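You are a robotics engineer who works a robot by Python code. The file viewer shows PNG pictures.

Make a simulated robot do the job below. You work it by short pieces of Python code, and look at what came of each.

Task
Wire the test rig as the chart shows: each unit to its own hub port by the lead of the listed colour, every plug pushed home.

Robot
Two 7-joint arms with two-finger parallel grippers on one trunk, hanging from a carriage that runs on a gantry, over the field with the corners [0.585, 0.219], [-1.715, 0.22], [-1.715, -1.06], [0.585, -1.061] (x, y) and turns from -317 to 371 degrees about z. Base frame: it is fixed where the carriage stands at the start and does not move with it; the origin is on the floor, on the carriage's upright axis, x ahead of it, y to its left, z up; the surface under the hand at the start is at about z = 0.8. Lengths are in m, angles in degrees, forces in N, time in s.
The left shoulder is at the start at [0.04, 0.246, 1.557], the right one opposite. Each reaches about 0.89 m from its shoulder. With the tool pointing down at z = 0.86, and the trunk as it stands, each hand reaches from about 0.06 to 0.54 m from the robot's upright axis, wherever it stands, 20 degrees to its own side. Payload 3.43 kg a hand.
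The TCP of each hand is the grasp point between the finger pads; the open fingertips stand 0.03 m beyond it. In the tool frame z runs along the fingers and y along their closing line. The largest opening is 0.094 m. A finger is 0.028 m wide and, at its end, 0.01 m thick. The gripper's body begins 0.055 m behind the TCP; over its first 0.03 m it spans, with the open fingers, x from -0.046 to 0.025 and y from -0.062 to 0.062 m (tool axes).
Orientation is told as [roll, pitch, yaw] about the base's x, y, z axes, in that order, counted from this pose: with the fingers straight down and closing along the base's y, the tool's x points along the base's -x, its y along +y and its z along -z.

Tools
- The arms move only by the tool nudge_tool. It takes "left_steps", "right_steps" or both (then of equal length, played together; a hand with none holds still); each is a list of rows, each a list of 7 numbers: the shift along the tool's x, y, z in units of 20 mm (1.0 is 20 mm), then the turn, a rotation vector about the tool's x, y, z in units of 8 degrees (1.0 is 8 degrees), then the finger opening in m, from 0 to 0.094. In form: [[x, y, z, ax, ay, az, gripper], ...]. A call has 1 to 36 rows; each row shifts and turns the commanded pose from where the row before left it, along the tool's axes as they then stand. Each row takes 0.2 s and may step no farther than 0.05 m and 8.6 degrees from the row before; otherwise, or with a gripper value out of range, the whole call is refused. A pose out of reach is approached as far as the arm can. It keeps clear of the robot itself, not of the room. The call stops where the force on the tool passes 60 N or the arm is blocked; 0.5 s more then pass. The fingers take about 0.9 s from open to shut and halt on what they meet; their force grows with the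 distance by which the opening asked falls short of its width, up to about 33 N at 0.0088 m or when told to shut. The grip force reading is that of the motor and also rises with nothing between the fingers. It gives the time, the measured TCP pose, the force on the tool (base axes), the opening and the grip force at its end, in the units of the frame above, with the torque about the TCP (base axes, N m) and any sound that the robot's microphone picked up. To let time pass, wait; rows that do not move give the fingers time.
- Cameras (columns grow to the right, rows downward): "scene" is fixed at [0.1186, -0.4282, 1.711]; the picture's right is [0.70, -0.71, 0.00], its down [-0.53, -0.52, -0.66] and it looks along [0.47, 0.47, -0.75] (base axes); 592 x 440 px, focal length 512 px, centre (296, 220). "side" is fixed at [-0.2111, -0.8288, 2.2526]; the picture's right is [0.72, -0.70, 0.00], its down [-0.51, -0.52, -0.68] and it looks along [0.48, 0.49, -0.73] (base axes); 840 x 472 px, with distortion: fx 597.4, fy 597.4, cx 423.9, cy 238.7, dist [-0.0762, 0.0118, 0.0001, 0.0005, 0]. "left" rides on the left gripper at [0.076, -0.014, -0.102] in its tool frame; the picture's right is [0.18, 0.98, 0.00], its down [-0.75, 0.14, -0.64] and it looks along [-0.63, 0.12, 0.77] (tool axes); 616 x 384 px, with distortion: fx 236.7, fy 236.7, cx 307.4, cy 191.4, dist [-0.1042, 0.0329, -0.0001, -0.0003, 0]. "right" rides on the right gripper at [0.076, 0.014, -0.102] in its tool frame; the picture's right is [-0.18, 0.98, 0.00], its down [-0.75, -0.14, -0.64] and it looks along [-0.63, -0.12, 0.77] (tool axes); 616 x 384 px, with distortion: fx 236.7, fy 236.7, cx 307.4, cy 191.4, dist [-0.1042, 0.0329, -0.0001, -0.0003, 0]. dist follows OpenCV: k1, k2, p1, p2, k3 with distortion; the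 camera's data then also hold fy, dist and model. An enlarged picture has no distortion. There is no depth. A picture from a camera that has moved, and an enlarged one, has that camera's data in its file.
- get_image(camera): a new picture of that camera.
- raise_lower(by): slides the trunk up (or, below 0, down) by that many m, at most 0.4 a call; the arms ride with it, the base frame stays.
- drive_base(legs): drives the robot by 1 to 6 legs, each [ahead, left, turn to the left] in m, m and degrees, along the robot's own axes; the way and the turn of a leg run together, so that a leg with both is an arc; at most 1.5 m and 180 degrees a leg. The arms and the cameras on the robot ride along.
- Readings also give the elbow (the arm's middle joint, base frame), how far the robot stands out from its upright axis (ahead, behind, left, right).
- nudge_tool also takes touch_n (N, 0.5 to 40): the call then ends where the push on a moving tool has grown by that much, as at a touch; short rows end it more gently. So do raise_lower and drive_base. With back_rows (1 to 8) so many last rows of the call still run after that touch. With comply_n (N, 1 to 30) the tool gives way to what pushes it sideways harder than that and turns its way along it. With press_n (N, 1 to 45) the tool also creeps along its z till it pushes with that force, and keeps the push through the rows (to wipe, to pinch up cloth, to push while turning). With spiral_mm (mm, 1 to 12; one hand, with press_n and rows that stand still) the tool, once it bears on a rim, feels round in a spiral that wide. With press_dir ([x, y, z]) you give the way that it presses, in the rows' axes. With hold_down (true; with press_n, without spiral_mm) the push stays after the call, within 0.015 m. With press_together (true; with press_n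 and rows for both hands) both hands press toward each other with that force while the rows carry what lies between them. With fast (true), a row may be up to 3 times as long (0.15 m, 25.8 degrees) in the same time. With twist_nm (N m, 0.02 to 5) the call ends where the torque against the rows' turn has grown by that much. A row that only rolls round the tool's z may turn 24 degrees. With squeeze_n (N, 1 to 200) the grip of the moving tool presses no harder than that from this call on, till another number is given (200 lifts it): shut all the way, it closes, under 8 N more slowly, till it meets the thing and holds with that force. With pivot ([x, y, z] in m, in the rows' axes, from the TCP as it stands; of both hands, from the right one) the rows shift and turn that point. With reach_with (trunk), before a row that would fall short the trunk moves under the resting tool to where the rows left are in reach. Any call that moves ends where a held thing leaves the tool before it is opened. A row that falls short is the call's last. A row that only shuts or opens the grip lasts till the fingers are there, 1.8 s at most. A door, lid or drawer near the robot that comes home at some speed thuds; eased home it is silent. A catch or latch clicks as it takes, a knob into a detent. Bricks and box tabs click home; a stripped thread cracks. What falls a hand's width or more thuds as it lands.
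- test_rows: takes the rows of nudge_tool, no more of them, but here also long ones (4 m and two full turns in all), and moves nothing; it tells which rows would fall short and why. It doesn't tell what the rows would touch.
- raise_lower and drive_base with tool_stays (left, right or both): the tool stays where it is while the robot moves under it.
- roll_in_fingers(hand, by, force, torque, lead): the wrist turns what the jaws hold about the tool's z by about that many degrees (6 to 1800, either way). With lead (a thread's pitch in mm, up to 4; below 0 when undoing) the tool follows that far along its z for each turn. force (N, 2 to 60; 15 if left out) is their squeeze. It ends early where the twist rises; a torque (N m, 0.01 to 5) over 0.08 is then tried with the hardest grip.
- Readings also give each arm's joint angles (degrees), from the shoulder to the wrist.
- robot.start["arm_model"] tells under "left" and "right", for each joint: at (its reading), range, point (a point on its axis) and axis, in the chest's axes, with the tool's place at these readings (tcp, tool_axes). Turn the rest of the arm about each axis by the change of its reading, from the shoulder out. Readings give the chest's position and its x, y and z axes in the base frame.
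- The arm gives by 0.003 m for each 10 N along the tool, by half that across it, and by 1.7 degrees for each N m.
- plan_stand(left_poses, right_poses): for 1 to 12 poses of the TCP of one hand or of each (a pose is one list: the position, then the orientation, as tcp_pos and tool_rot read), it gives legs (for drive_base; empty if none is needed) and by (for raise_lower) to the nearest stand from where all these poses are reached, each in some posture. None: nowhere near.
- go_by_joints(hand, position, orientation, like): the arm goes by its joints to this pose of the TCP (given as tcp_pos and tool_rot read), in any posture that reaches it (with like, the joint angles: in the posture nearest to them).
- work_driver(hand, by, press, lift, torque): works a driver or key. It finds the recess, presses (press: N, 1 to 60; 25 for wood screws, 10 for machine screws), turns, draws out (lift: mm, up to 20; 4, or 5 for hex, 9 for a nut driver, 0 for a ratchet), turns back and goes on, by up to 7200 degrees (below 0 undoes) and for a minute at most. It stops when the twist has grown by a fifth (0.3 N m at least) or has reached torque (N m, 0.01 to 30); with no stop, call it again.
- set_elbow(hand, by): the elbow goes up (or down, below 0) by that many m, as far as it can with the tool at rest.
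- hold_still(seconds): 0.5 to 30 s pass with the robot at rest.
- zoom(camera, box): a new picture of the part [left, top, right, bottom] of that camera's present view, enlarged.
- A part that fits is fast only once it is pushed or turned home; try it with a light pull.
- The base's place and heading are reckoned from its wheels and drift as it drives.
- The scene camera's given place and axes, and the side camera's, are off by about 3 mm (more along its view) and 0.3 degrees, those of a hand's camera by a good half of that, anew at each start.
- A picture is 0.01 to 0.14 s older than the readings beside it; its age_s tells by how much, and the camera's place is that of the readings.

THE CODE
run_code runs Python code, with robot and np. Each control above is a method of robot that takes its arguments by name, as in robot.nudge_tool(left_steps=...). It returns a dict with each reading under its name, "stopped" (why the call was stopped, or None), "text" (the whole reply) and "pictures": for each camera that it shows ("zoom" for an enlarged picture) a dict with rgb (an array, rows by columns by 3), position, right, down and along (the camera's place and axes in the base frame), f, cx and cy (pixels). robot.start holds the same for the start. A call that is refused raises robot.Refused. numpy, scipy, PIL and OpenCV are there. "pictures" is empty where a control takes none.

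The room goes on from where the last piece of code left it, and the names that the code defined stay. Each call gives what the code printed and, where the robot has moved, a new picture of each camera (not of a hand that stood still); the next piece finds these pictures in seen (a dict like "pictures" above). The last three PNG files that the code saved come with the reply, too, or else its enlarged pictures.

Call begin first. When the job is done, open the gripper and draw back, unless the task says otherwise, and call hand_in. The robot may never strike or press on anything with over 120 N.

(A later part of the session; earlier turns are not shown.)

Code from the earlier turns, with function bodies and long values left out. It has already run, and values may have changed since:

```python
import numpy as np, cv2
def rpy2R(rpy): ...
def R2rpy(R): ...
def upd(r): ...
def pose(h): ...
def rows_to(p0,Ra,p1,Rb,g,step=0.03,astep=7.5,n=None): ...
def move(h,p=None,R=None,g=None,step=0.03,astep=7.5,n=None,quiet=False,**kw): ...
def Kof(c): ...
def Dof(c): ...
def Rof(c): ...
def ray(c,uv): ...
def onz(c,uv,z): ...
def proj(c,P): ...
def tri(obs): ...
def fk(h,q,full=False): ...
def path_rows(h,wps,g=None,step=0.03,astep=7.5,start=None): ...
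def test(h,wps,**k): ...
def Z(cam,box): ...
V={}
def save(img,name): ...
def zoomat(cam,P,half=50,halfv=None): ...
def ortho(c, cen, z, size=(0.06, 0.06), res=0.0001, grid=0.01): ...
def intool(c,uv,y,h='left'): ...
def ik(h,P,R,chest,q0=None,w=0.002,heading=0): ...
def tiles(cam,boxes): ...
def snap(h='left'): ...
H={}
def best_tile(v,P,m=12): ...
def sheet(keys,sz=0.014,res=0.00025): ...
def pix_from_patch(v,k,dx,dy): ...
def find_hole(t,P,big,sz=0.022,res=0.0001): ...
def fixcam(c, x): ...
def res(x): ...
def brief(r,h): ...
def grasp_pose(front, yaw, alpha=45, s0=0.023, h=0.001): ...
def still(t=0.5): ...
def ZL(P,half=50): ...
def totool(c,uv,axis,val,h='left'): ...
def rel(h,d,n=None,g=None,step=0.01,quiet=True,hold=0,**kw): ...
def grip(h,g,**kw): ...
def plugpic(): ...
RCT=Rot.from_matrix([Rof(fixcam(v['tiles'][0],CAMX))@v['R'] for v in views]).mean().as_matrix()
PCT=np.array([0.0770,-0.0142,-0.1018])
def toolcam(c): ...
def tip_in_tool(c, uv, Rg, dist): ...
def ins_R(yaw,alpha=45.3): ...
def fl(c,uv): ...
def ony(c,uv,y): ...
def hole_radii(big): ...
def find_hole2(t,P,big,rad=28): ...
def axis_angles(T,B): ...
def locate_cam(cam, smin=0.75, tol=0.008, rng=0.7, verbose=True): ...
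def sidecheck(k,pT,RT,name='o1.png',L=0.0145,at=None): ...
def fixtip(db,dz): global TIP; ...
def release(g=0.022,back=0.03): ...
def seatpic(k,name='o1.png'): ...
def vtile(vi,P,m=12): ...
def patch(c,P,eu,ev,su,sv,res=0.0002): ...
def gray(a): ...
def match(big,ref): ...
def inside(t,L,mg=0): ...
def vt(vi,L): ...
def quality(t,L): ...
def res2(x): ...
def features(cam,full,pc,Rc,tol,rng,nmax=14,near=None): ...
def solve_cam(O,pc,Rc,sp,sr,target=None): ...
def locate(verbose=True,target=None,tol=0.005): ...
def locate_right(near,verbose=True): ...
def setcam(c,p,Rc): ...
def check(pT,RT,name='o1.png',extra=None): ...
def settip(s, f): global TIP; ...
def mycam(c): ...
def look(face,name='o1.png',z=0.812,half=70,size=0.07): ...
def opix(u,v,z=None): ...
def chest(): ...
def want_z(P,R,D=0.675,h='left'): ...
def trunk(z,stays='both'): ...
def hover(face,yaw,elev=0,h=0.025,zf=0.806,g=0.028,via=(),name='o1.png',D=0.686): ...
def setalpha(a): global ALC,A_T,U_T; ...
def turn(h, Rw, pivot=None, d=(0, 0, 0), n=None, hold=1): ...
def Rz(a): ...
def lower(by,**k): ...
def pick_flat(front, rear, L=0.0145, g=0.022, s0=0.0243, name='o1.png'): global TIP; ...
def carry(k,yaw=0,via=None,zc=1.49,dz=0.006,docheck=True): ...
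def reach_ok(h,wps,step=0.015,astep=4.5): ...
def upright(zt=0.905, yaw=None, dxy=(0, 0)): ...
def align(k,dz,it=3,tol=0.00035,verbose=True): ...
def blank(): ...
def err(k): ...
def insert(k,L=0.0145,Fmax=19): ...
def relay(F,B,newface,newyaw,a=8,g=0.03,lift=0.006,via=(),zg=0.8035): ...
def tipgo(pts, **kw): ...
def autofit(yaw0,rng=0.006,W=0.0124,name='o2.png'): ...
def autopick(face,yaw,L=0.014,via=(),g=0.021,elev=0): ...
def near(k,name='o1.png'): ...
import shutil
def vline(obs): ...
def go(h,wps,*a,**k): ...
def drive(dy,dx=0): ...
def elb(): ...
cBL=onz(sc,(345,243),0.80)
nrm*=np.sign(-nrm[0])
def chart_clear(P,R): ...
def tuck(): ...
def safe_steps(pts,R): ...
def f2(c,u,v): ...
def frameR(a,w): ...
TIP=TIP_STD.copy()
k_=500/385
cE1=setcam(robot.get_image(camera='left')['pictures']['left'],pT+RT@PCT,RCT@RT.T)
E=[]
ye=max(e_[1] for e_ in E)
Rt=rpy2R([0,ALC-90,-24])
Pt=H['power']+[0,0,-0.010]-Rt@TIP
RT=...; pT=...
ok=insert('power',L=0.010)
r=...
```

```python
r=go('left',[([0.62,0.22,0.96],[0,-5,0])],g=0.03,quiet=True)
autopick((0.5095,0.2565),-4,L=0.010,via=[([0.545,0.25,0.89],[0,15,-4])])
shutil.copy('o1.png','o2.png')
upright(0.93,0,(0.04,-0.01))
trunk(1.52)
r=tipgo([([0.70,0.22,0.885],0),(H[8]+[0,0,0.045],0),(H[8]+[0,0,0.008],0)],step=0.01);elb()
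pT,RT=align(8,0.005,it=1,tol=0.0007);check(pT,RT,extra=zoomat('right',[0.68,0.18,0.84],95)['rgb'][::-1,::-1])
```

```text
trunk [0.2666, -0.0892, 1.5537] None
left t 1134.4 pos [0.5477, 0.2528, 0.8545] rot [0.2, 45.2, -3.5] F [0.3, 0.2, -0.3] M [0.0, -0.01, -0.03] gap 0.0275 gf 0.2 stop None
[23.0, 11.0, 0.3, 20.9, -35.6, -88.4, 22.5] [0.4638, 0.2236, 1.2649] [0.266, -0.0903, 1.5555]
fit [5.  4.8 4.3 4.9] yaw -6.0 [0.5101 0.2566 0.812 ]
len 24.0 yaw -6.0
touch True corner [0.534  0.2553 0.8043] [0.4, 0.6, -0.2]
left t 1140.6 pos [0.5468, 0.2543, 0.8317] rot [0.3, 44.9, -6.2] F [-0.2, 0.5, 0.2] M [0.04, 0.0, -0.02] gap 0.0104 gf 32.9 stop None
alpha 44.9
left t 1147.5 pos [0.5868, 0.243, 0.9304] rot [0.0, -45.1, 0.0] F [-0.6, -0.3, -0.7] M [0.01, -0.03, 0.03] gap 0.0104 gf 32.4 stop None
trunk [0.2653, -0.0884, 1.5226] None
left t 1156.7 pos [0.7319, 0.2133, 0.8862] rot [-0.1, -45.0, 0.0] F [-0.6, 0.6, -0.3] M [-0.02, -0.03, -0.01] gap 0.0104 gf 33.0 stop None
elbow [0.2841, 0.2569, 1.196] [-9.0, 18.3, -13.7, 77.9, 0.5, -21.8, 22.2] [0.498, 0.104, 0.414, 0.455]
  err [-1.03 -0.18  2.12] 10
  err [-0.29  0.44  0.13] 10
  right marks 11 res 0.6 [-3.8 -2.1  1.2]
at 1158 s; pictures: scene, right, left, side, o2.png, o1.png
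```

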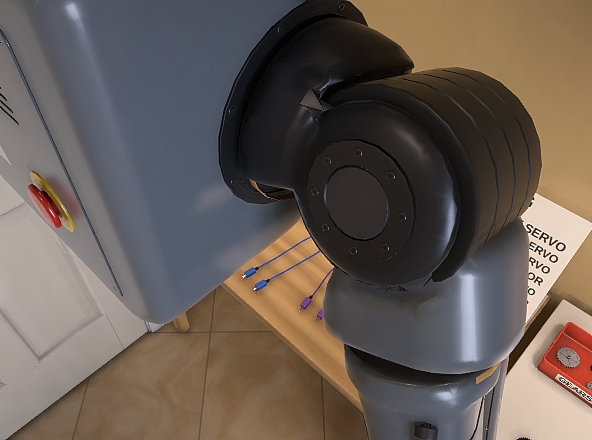

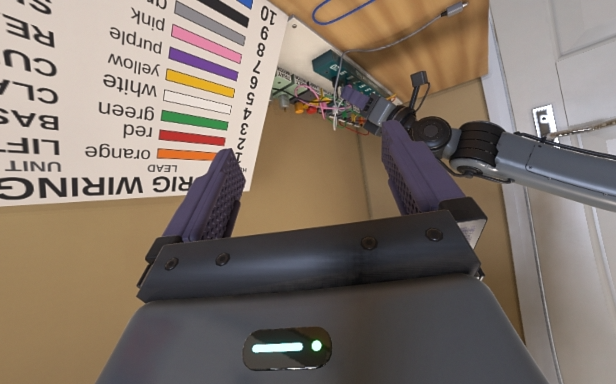

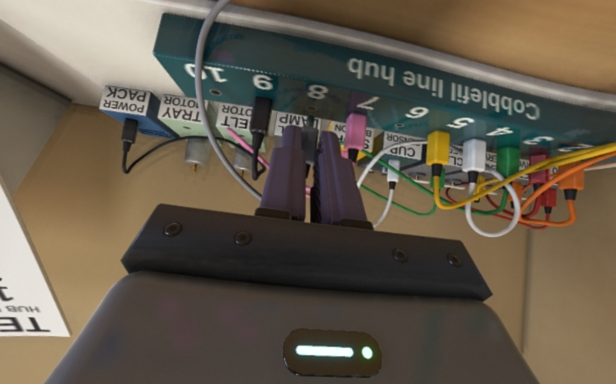

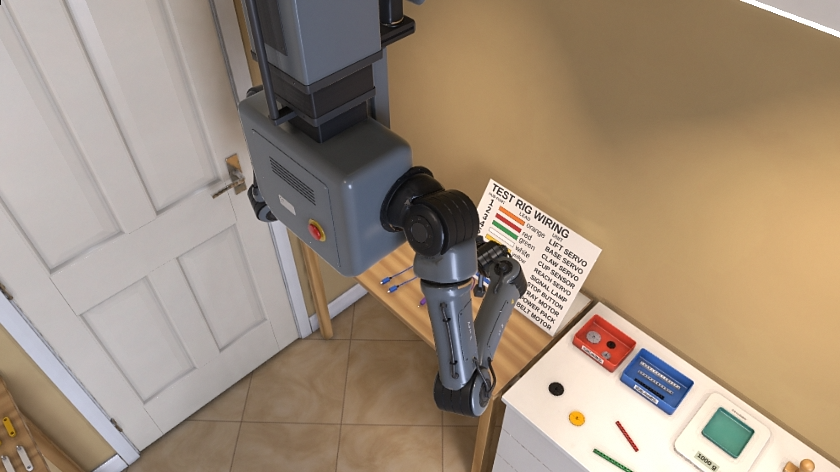

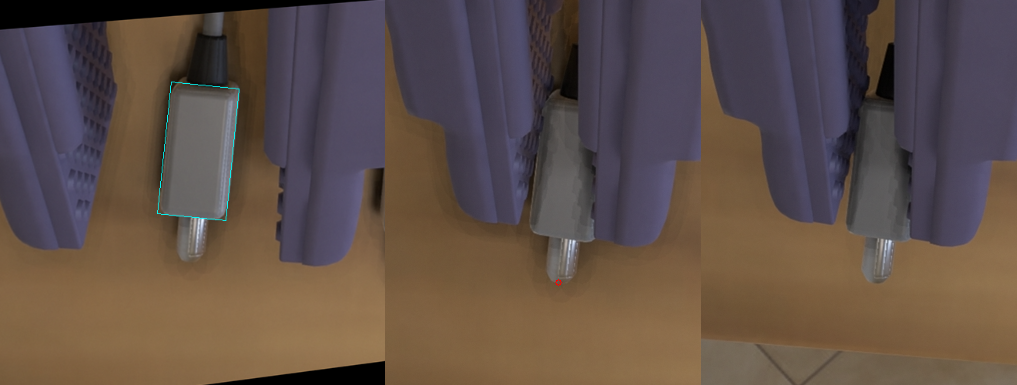

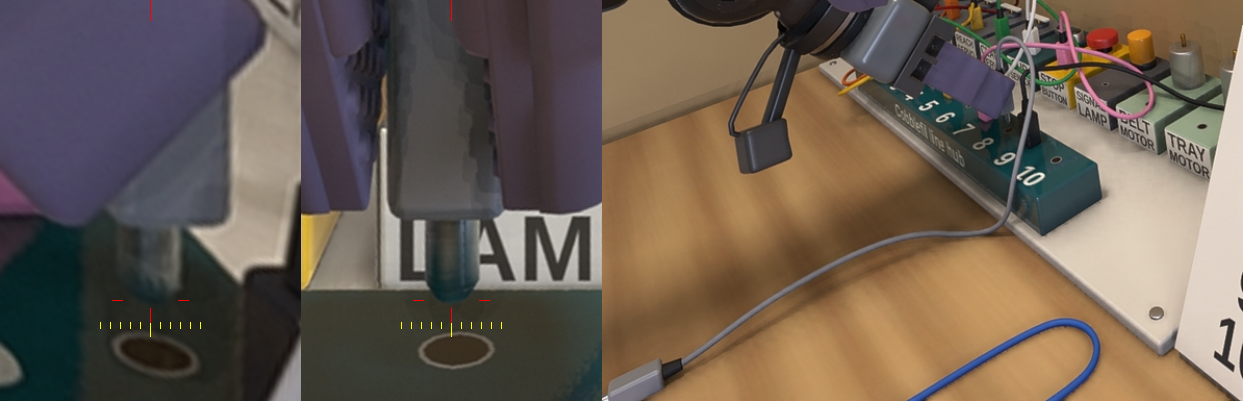

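```python
settip((149,299),(452,298))
ok=insert(8,L=0.010);print(ok)
if ok:
    release(0.018);seatpic(8)
    r=go('left',[(pose('left')[0]+[-0.03,0.005,0.06],[0,-42,0]),([0.60,0.22,0.97],[0,-15,0]),([0.53,0.21,0.92],[0,0,-3])],g=0.02,touch_n=8);grip('left',0.07);still();elb()
    c=look((0.525,0.205),name='o2.png',half=90,size=0.10)
else: near(8)
```

```text
tip change [-0.2 -0.1  0.2] miss 0.09 TIP [ 0.0167 -0.0003  0.0505]
[[0.2, -0.4, 4.3], [0.2, 0.9, 2.2, -1.0], [0.1, 0.3, 1.0, 0.2], [0.1, -1.2, -0.0, -0.7], [-0.3, -0.1, -0.1, -0.1], [0.2, -0.0, -1.5, 2.0], [0.1, -0.0, -3.1, 4.3]]
5.3mm/9N 8.6mm/7N 9.8mm/13N 9.8mm/18N 9.9mm/22N end [ 0.5 -0.1 -9.9] [-6.4, -1.3, 22.0] []
True
left t 1191.5 pos [0.5302, 0.2088, 0.9194] rot [-0.1, 0.4, -2.9] F [0.4, 0.6, 0.4] M [0.03, 0.02, 0.0] gap 0.0199 gf 0.0 stop None
left t 1192.7 pos [0.53, 0.2093, 0.9194] rot [-0.1, 0.4, -2.9] F [-0.2, -0.3, -0.2] M [-0.03, 0.01, 0.0] gap 0.0698 gf 0.1 stop None
elbow [0.2109, 0.2179, 1.2032] [-21.4, 9.6, 10.4, 101.2, -57.7, -75.0, 47.0] [0.397, 0.115, 0.415, 0.455]
at 1193 s; pictures: scene, left, side, o1.png, o2.png
```

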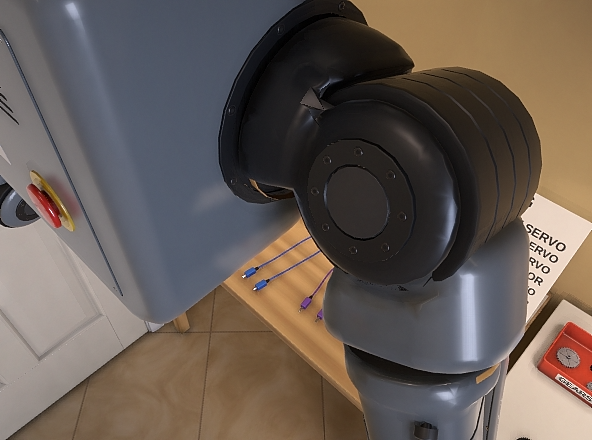

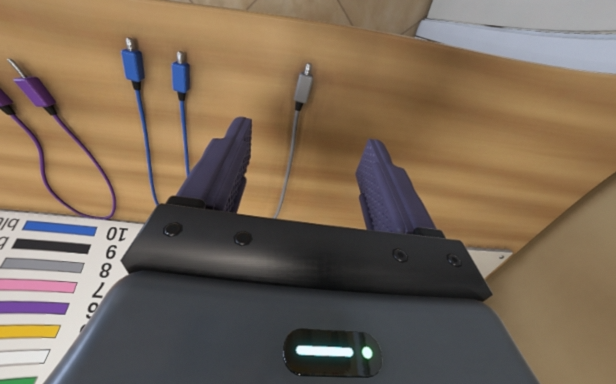

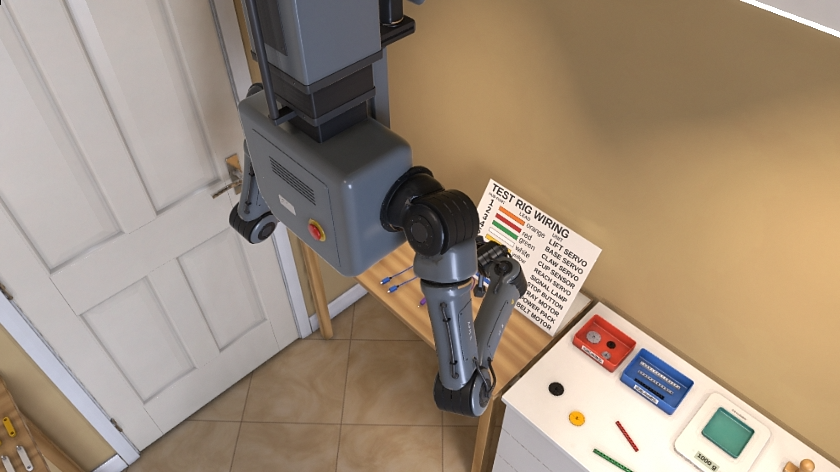

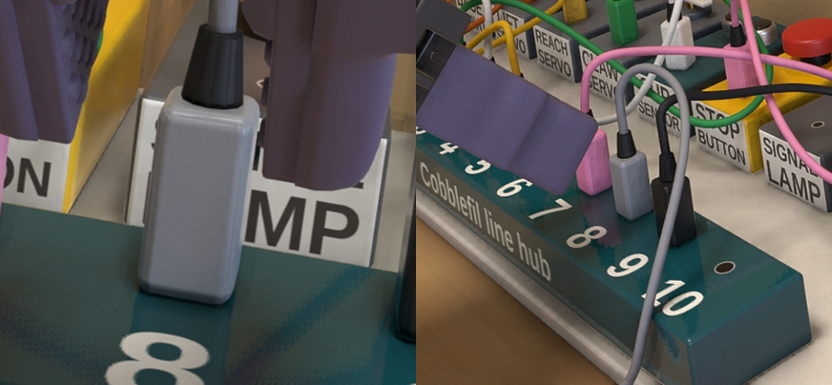

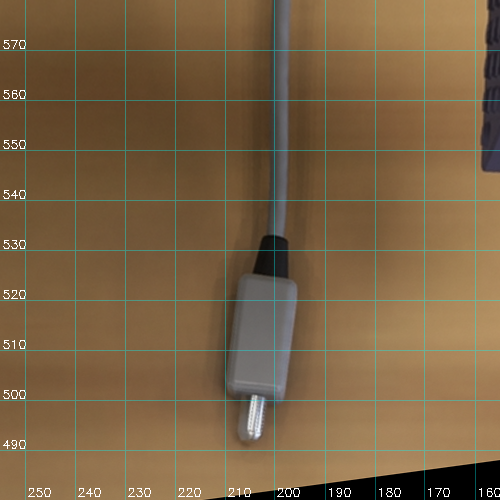

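```python
autopick((0.5025,0.204),-7,L=0.010,via=[([0.535,0.205,0.885],[0,15,-6])])
shutil.copy('o1.png','o2.png')
upright(0.95,0,(0.06,-0.01))
trunk(1.52)
r=tipgo([([0.72,0.18,0.96],0),([0.82,0.14,0.96],-3),([0.845,0.10,0.92],-5),(H['tray']+[0,0,0.045],-5)],step=0.012);elb()
still();pT,RT,ks=locate();check(pT,RT,extra=zoomat('right',[0.78,0.13,0.86],80)['rgb'][::-1,::-1])
```

```text
trunk [0.2676, -0.089, 1.5627] None
left t 1196.9 pos [0.5385, 0.2008, 0.8567] rot [-0.1, 45.4, -7.0] F [-0.2, 0.5, 0.0] M [0.02, 0.01, -0.01] gap 0.0277 gf 0.1 stop None
[21.2, 6.7, -3.4, 23.2, -37.0, -89.0, 27.0] [0.4563, 0.1972, 1.2625] [0.2663, -0.0889, 1.567]
fit [5.  4.7 4.4 4.9] yaw -8.0 [0.5028 0.205  0.812 ]
len 24.0 yaw -8.0
touch True corner [0.5271 0.201  0.8029] [1.1, -1.0, 0.8]
left t 1203.3 pos [0.5391, 0.1995, 0.831] rot [0.0, 45.3, -8.3] F [-0.1, 0.0, -0.1] M [-0.01, -0.03, 0.0] gap 0.0109 gf 32.5 stop None
alpha 45.3
left t 1210.8 pos [0.6, 0.1899, 0.9487] rot [-0.1, -44.7, 0.2] F [0.0, -0.5, -0.2] M [-0.01, -0.01, -0.03] gap 0.0109 gf 33.4 stop None
trunk [0.2659, -0.0898, 1.5245] None
left t 1226.0 pos [0.8224, 0.1005, 0.925] rot [0.4, -45.0, -5.4] F [-0.8, 0.4, -0.5] M [0.02, 0.02, 0.03] gap 0.0109 gf 33.3 stop None
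elbow [0.3775, 0.2292, 1.1949] [7.5, 14.7, -29.7, 72.3, 4.7, -31.2, 25.4] [0.589, 0.1, 0.395, 0.459]
  marks ['tray', 'Ltray', 'belt', 'Lpower', 'Llamp'] res 1.4 shift [-0.9 -0.8  1.1]
  right marks 14 res 1.2 [-4.3 -2.7 -0.1]
at 1227 s; pictures: scene, right, left, side, o2.png, o1.png
```

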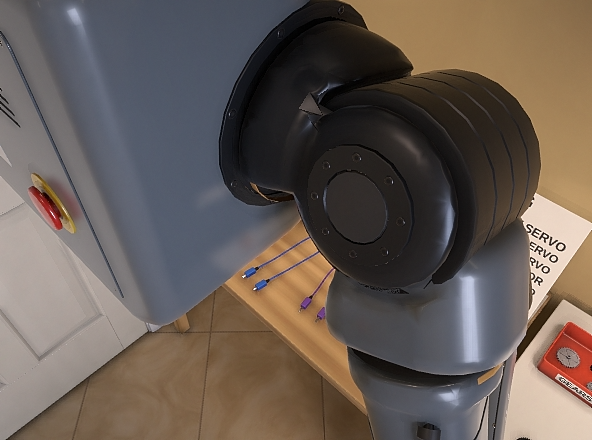

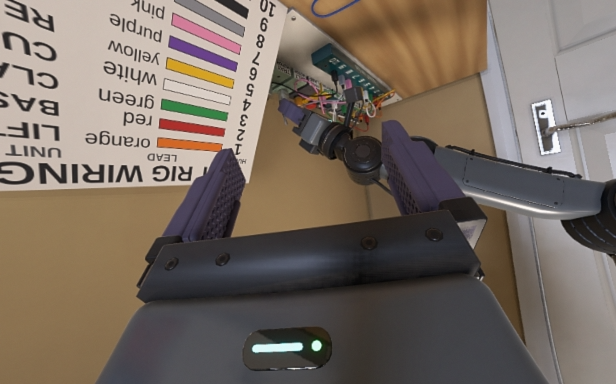

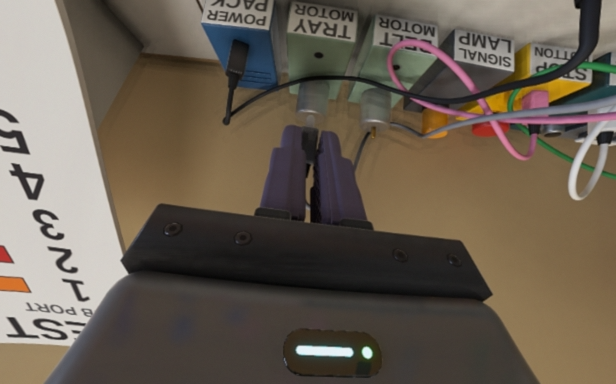

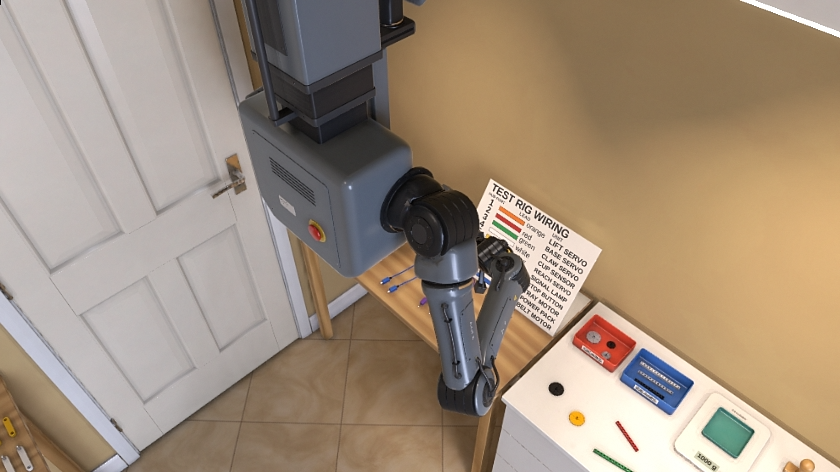

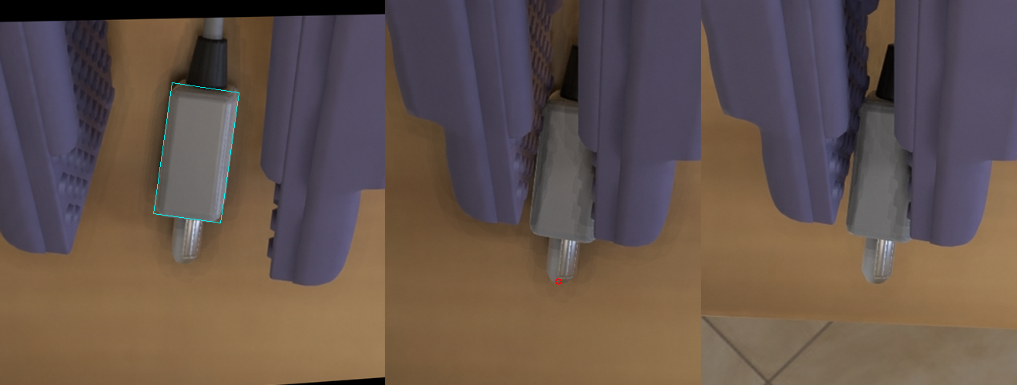

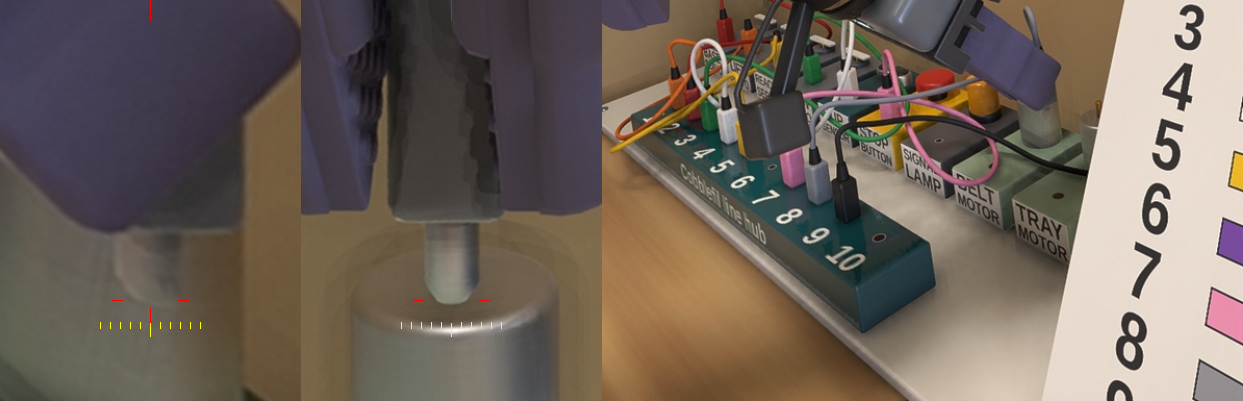

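```python
settip((148,301),(452,300))
r=tipgo([(H['tray']+[-0.018,0,0.04],-5),(H['tray']+[-0.018,0,0.007],-5),(H['tray']+[0,0,0.006],-5)],step=0.006,touch_n=4)
pT,RT=align('tray',0.005,it=1,tol=0.0007);near('tray')
```

```text
tip change [-0.3 -0.1  0.1] miss 0.14 TIP [ 0.0168 -0.0003  0.0507]
left t 1229.8 pos [0.8233, 0.0999, 0.8854] rot [-0.1, -44.5, -4.8] F [0.5, -0.3, 0.2] M [0.04, 0.01, -0.02] gap 0.0109 gf 32.6 stop None
  err [-0.79 -0.32  0.78] 6
  err [-0.89 -0.22  0.84] 6
at 1231 s; pictures: scene, left, side, o1.png
```

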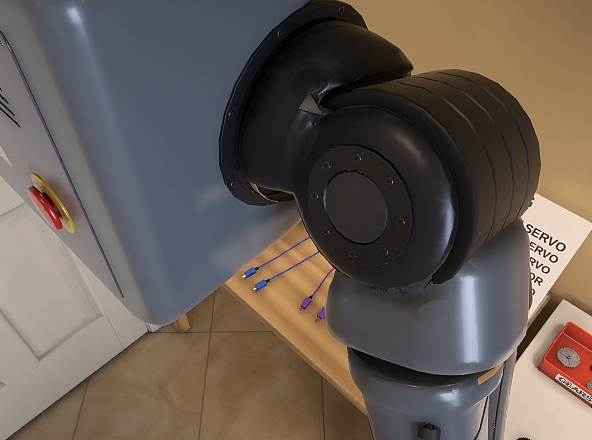

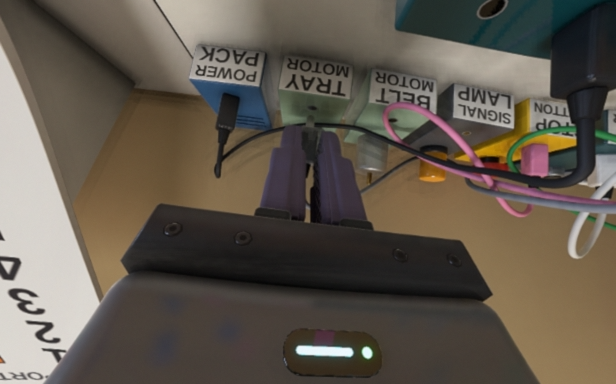

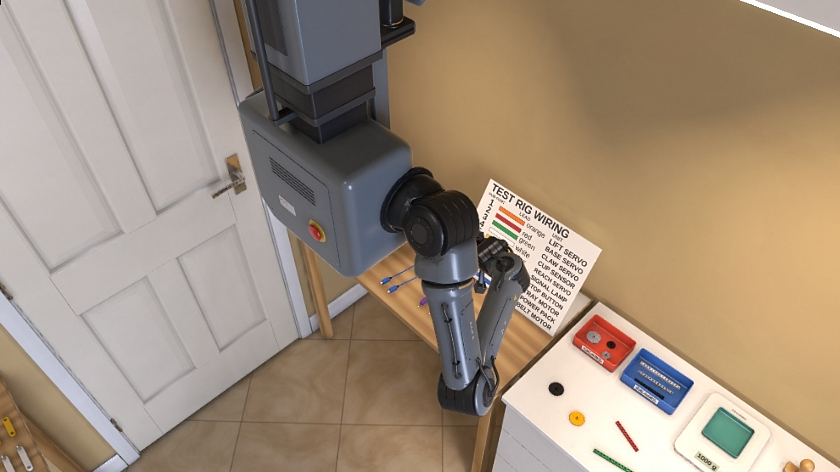

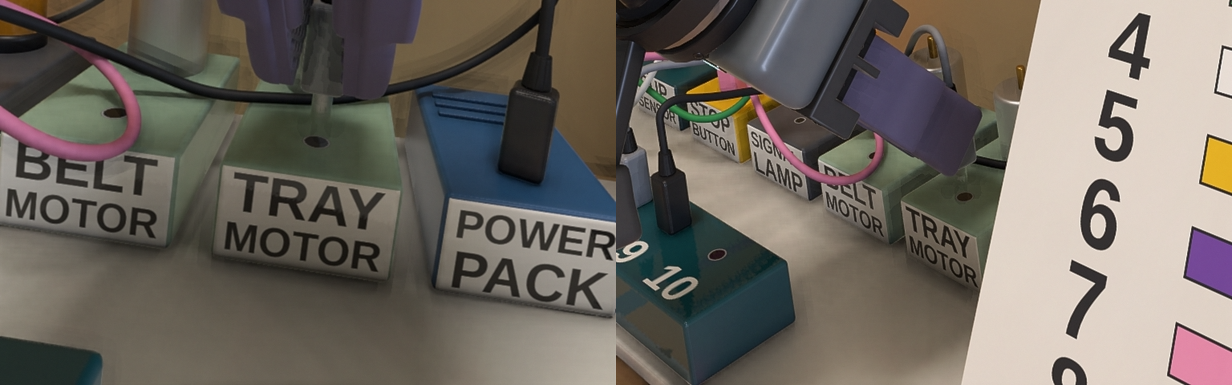

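```python
rel('left',[0,0,-0.003],touch_n=3);rel('left',[0.008,0,0],step=0.002,touch_n=3);rel('left',[-0.008,0,0.001],step=0.004,hold=1)
ok=insert('tray',L=0.010);print(ok)
if ok:
    release(0.02);seatpic('tray')
    r=go('left',[(pose('left')[0]+[-0.01,0.003,0.07],[0,-45,-5]),([0.76,0.17,0.98],[0,-10,-3])],g=0.02,touch_n=8);grip('left',0.09);still()
    c=mycam(Z('left',[150,0,490,200]));save(c['rgb'][::-1,::-1],'o3.png')
else: near('tray')
```

```text
left t 1239.7 pos [0.8242, 0.1011, 0.879] rot [-0.1, -44.3, -4.9] F [-0.3, -0.6, 0.4] M [-0.03, 0.02, 0.02] gap 0.0109 gf 32.6 stop stopped in row 3 (left hand): the force on the tool changed by as much as was asked; the commanded pose now lies on the row's line, as far along as the tool got
   >> stopped in row 3 (left hand): the force on the tool changed by as much as was asked; the commanded pose now lies on the row's line, as far along as the tool got
[[-0.3, -0.4, 3.3], [-0.4, -0.2, 2.3, -0.8], [0.3, 0.5, 1.2, 0.0], [-0.1, 0.1, -0.6, -0.1], [-0.0, 0.1, -1.5, 2.1], [-0.0, 0.1, -3.1, 4.5]]
5.2mm/9N 8.7mm/8N 9.7mm/10N 9.8mm/15N 9.8mm/21N end [ 0.2 -0.1 -9.8] [-6.9, 1.5, 21.1] []
True
left t 1262.0 pos [0.7578, 0.1691, 0.981] rot [0.1, -10.5, -3.0] F [-0.2, 0.4, 0.0] M [-0.02, -0.02, -0.01] gap 0.0197 gf 0.0 stop None
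left t 1263.5 pos [0.7576, 0.1692, 0.9808] rot [0.1, -10.4, -3.0] F [0.6, 0.7, 0.2] M [0.01, 0.01, -0.02] gap 0.09 gf 0.1 stop None
at 1264 s; pictures: scene, left, side, o1.png, o3.png
```

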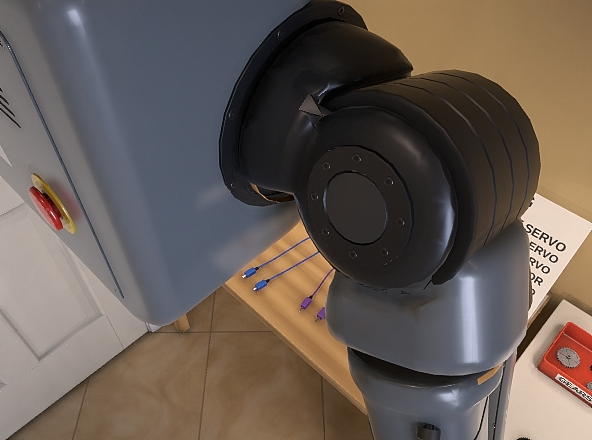

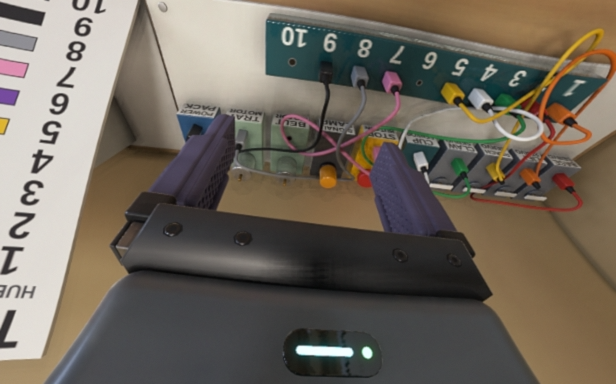

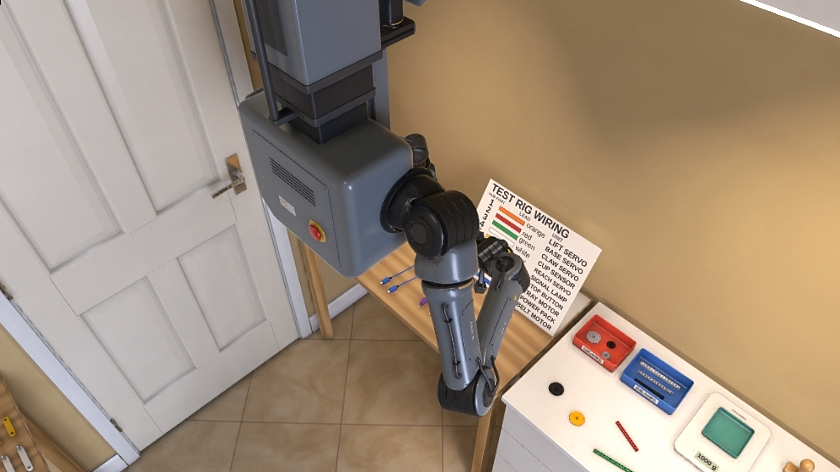

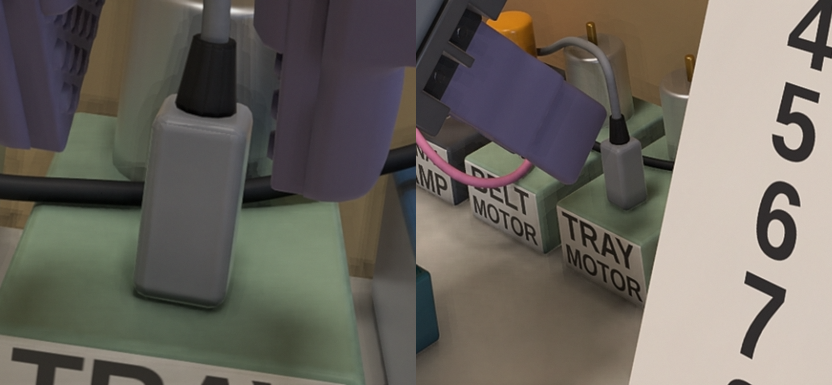

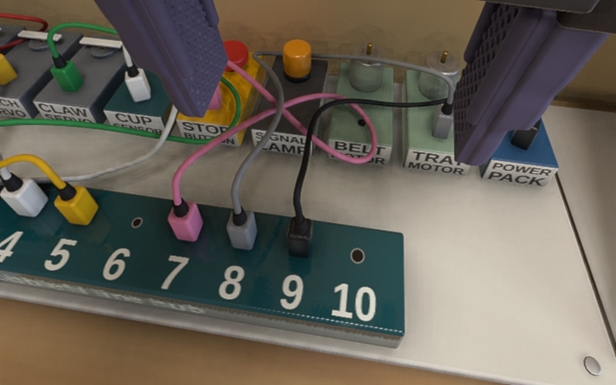

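```python
r=go('left',[([0.62,0.12,0.96],[0,-5,0])],g=0.03,quiet=True)
autopick((0.503,0.093),-7,L=0.010,via=[([0.54,0.09,0.89],[0,15,-6])])
shutil.copy('o1.png','o2.png')
upright(0.93,0,(0.04,0.01))
trunk(1.52)
r=tipgo([([0.70,0.135,0.885],0),(H[10]+[0,0,0.045],0),(H[10]+[0,0,0.008],0)],step=0.01);elb()
pT,RT=align(10,0.005,it=1,tol=0.0007);check(pT,RT,extra=zoomat('right',[0.70,0.13,0.84],95)['rgb'][::-1,::-1])
```

```text
trunk [0.2656, -0.0894, 1.5599] None
left t 1269.3 pos [0.5396, 0.0877, 0.8542] rot [0.0, 45.4, -7.0] F [-0.2, -0.7, 0.3] M [-0.03, -0.01, 0.02] gap 0.0276 gf 0.2 stop None
[19.4, -2.9, -6.1, 26.7, -27.6, -92.0, 27.6] [0.4463, 0.1377, 1.2546] [0.2669, -0.0893, 1.5607]
fit [5. 5. 5. 5.] yaw -11.0 [0.5054 0.0966 0.812 ]
len 24.0 yaw -11.0
touch True corner [0.5306 0.0925 0.8014] [0.4, 0.3, 0.0]
left t 1275.5 pos [0.5433, 0.0902, 0.8322] rot [0.0, 45.3, -10.9] F [0.9, -0.5, 0.1] M [0.02, -0.01, 0.03] gap 0.0107 gf 33.2 stop None
alpha 45.3
left t 1282.5 pos [0.5825, 0.1001, 0.9296] rot [-0.2, -44.8, -0.1] F [-0.3, 0.2, -0.5] M [0.01, 0.02, 0.02] gap 0.0107 gf 32.6 stop None
trunk [0.2667, -0.0897, 1.5196] None
left t 1292.5 pos [0.7311, 0.15, 0.8882] rot [-0.2, -44.8, -0.1] F [0.2, -0.1, -0.3] M [0.01, 0.03, 0.0] gap 0.0107 gf 33.2 stop None
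elbow [0.3235, 0.2917, 1.2078] [-1.1, 26.7, -40.0, 79.6, 14.1, -28.1, 38.2] [0.498, 0.094, 0.464, 0.463]
  err [-0.18 -0.79  4.48] 10
  err [-0.35 -0.49 -0.63] 10
  right marks 5 res 0.5 [-4.4 -2.2 -0.7]
at 1294 s; pictures: scene, right, left, side, o2.png, o1.png
```

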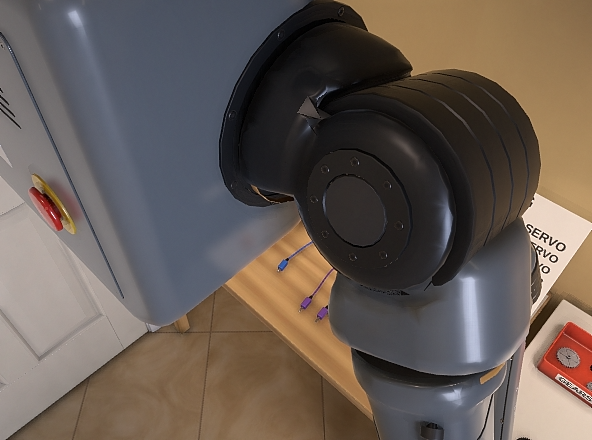

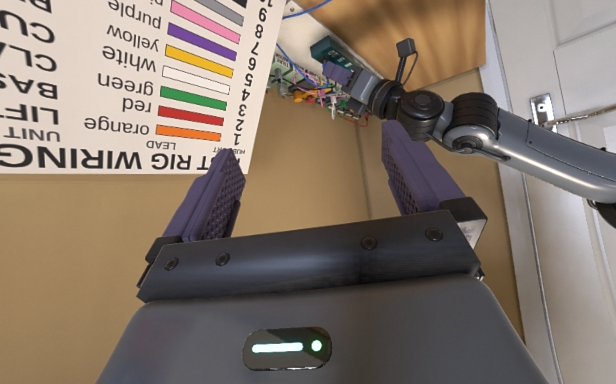

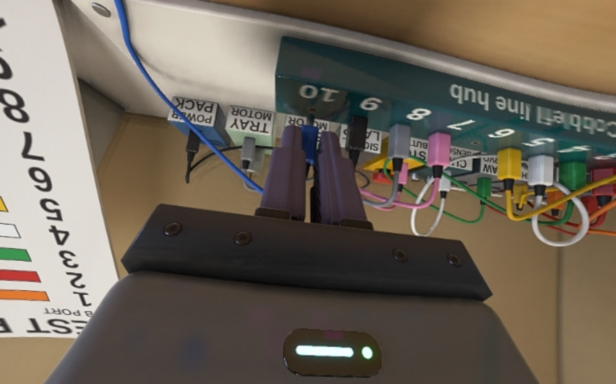

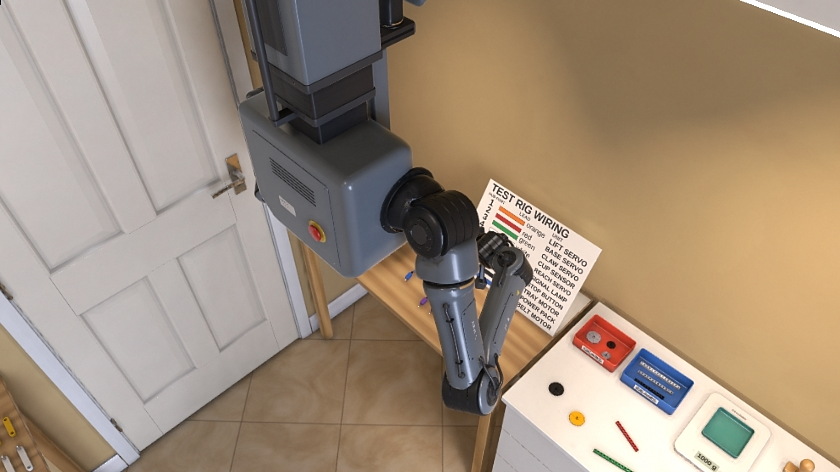

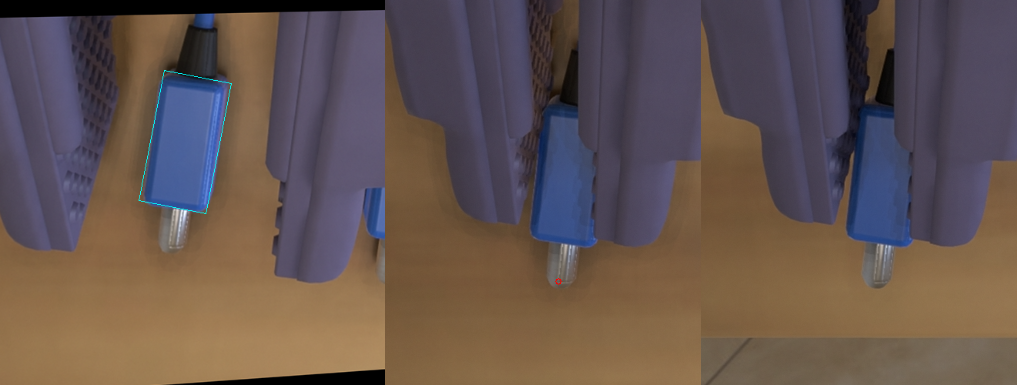

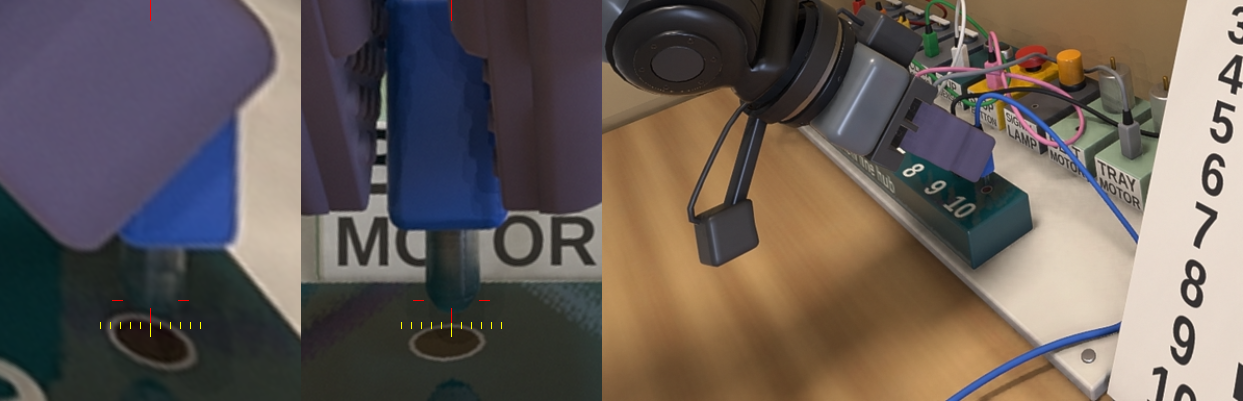

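```python
settip((154,309),(452,308))
ok=insert(10,L=0.010);print(ok)
if ok:
    release(0.018);seatpic(10)
    r=go('left',[(pose('left')[0]+[-0.03,0.005,0.06],[0,-42,0]),([0.62,0.12,0.97],[0,-15,0]),([0.57,0.04,0.92],[0,0,0])],g=0.02,touch_n=8);grip('left',0.07);still();elb();print(pose('right')[0])
    c=look((0.57,0.03),name='o2.png',half=90,size=0.10)
else: near(10)
```

```text
tip change [ 0.4 -0.1 -0.9] miss 0.09 TIP [ 0.017  -0.0002  0.0518]
[[0.0, -0.5, 3.5], [-0.0, -0.5, 2.4, -0.4], [-0.1, -0.3, 0.6, -0.4], [-0.3, 0.1, -0.3, 0.1], [-0.2, 0.1, -2.0, 0.7], [-0.2, 0.1, -3.8, 4.4]]
5.7mm/11N 8.2mm/8N 9.8mm/9N 9.8mm/16N 9.9mm/19N 10.0mm/24N end [  0.7  -0.1 -10. ] [-5.9, -1.5, 23.6] []
True
left t 1325.7 pos [0.5704, 0.04, 0.9181] rot [-0.1, -0.2, 0.1] F [0.1, 0.0, 1.1] M [0.01, -0.01, 0.01] gap 0.02 gf 0.0 stop None
left t 1326.8 pos [0.5701, 0.0399, 0.9179] rot [-0.1, -0.2, 0.1] F [-0.3, 0.0, 0.7] M [0.0, -0.01, 0.02] gap 0.0705 gf 0.0 stop None
elbow [0.2665, 0.2009, 1.1848] [-11.6, 9.5, -20.7, 97.3, -33.3, -81.6, 54.9] [0.397, 0.094, 0.359, 0.463]
[ 0.5994 -0.1677  1.1224]
at 1327 s; pictures: scene, left, side, o1.png, o2.png
```

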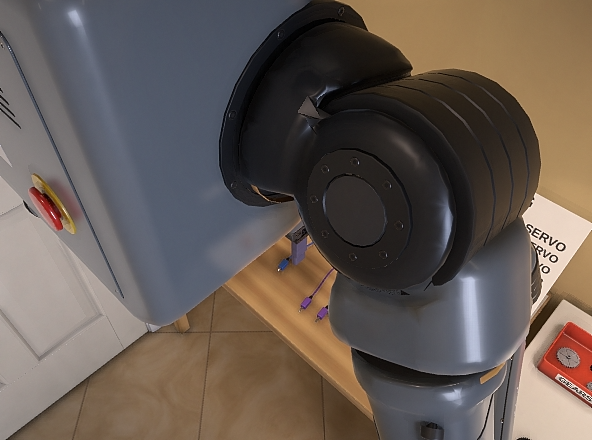

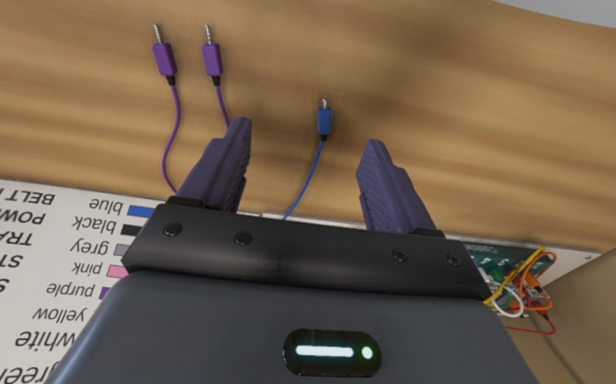

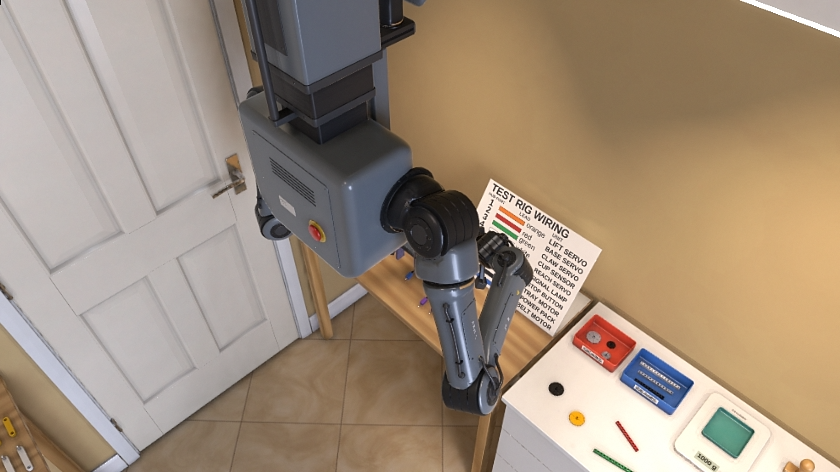

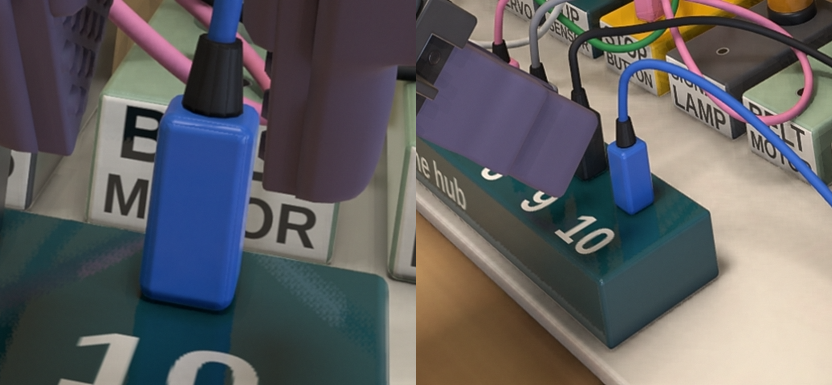

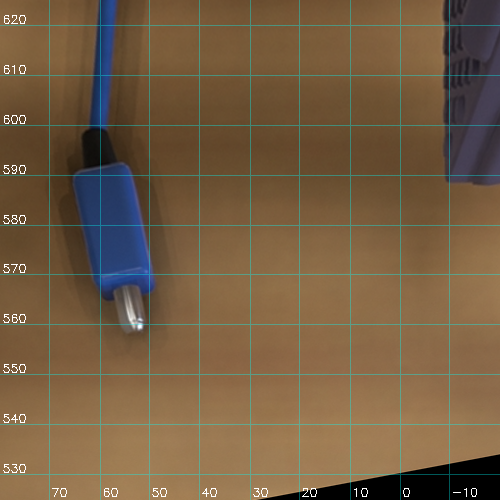

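```python
def autopick(face,yaw,L=0.014,via=(),g=0.021,elev=0,s0=0.0243):
    hover(face,yaw,elev=elev,h=0.025,g=0.028,via=via)
    F,B=autofit(yaw,name='o1.png');r=pick_flat(F,B,g=g,L=L,s0=s0)
    if not 0.009<r['left_finger_gap']<0.0135: raise RuntimeError('bad grip')
    lower(0.04);still();save(np.hstack([V['fit'],V['p0im'],plugpic()['rgb'][::-1,::-1][:,150:-150]]),'o2.png')
r=go('right',[([0.60,-0.17,1.05],[0,-50,60])],quiet=True)
autopick((0.570,0.056),13,L=0.010,s0=0.0253,via=[([0.595,0.06,0.885],[0,15,10])])
upright(0.95,0,(0.04,0.02))
trunk(1.52)
r=tipgo([([0.74,0.11,0.94],0),([0.83,0.13,0.93],5),(H['belt']+[0,0,0.05],12)],step=0.012);elb()
still();pT,RT,ks=locate();check(pT,RT,extra=zoomat('right',[0.81,0.16,0.86],60)['rgb'][::-1,::-1])
```

```text
left t 1331.0 pos [0.6066, 0.0658, 0.856] rot [0.2, 45.4, 12.9] F [-0.3, 0.3, -0.2] M [0.0, -0.01, -0.04] gap 0.028 gf 0.2 stop None
[24.7, -5.5, 10.4, 27.7, -24.4, -97.2, 34.5] [0.4752, 0.1291, 1.2262] [0.2667, -0.0898, 1.5198]
fit [5. 5. 5. 5.] yaw 10.0 [0.5708 0.0563 0.812 ]
len 24.0 yaw 10.0
touch True corner [0.5956 0.0609 0.8011] [0.5, -0.5, -0.5]
left t 1337.5 pos [0.6072, 0.0644, 0.833] rot [0.1, 45.3, 10.1] F [0.0, 0.0, 0.1] M [0.0, -0.02, -0.02] gap 0.0109 gf 33.0 stop None
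alpha 45.3
left t 1344.7 pos [0.6491, 0.0836, 0.9497] rot [-0.2, -44.7, 0.4] F [-0.5, 0.1, -0.3] M [0.05, 0.06, -0.03] gap 0.0109 gf 32.9 stop None
trunk [0.267, -0.0897, 1.5227] None
left t 1355.4 pos [0.8232, 0.1485, 0.9317] rot [0.1, -44.6, 11.4] F [-0.3, 0.6, 0.0] M [-0.03, 0.01, 0.03] gap 0.0109 gf 33.2 stop None
elbow [0.4103, 0.2821, 1.2229] [16.5, 26.2, -51.8, 73.3, 15.4, -42.1, 54.5] [0.591, 0.106, 0.458, 0.455]
  marks ['Llamp'] res 0.0 shift [-2.6  0.1  0.9]
  right marks 11 res 0.6 [-4.3 -2.  -0.5]
at 1356 s; pictures: scene, right, left, side, o2.png, o1.png
```

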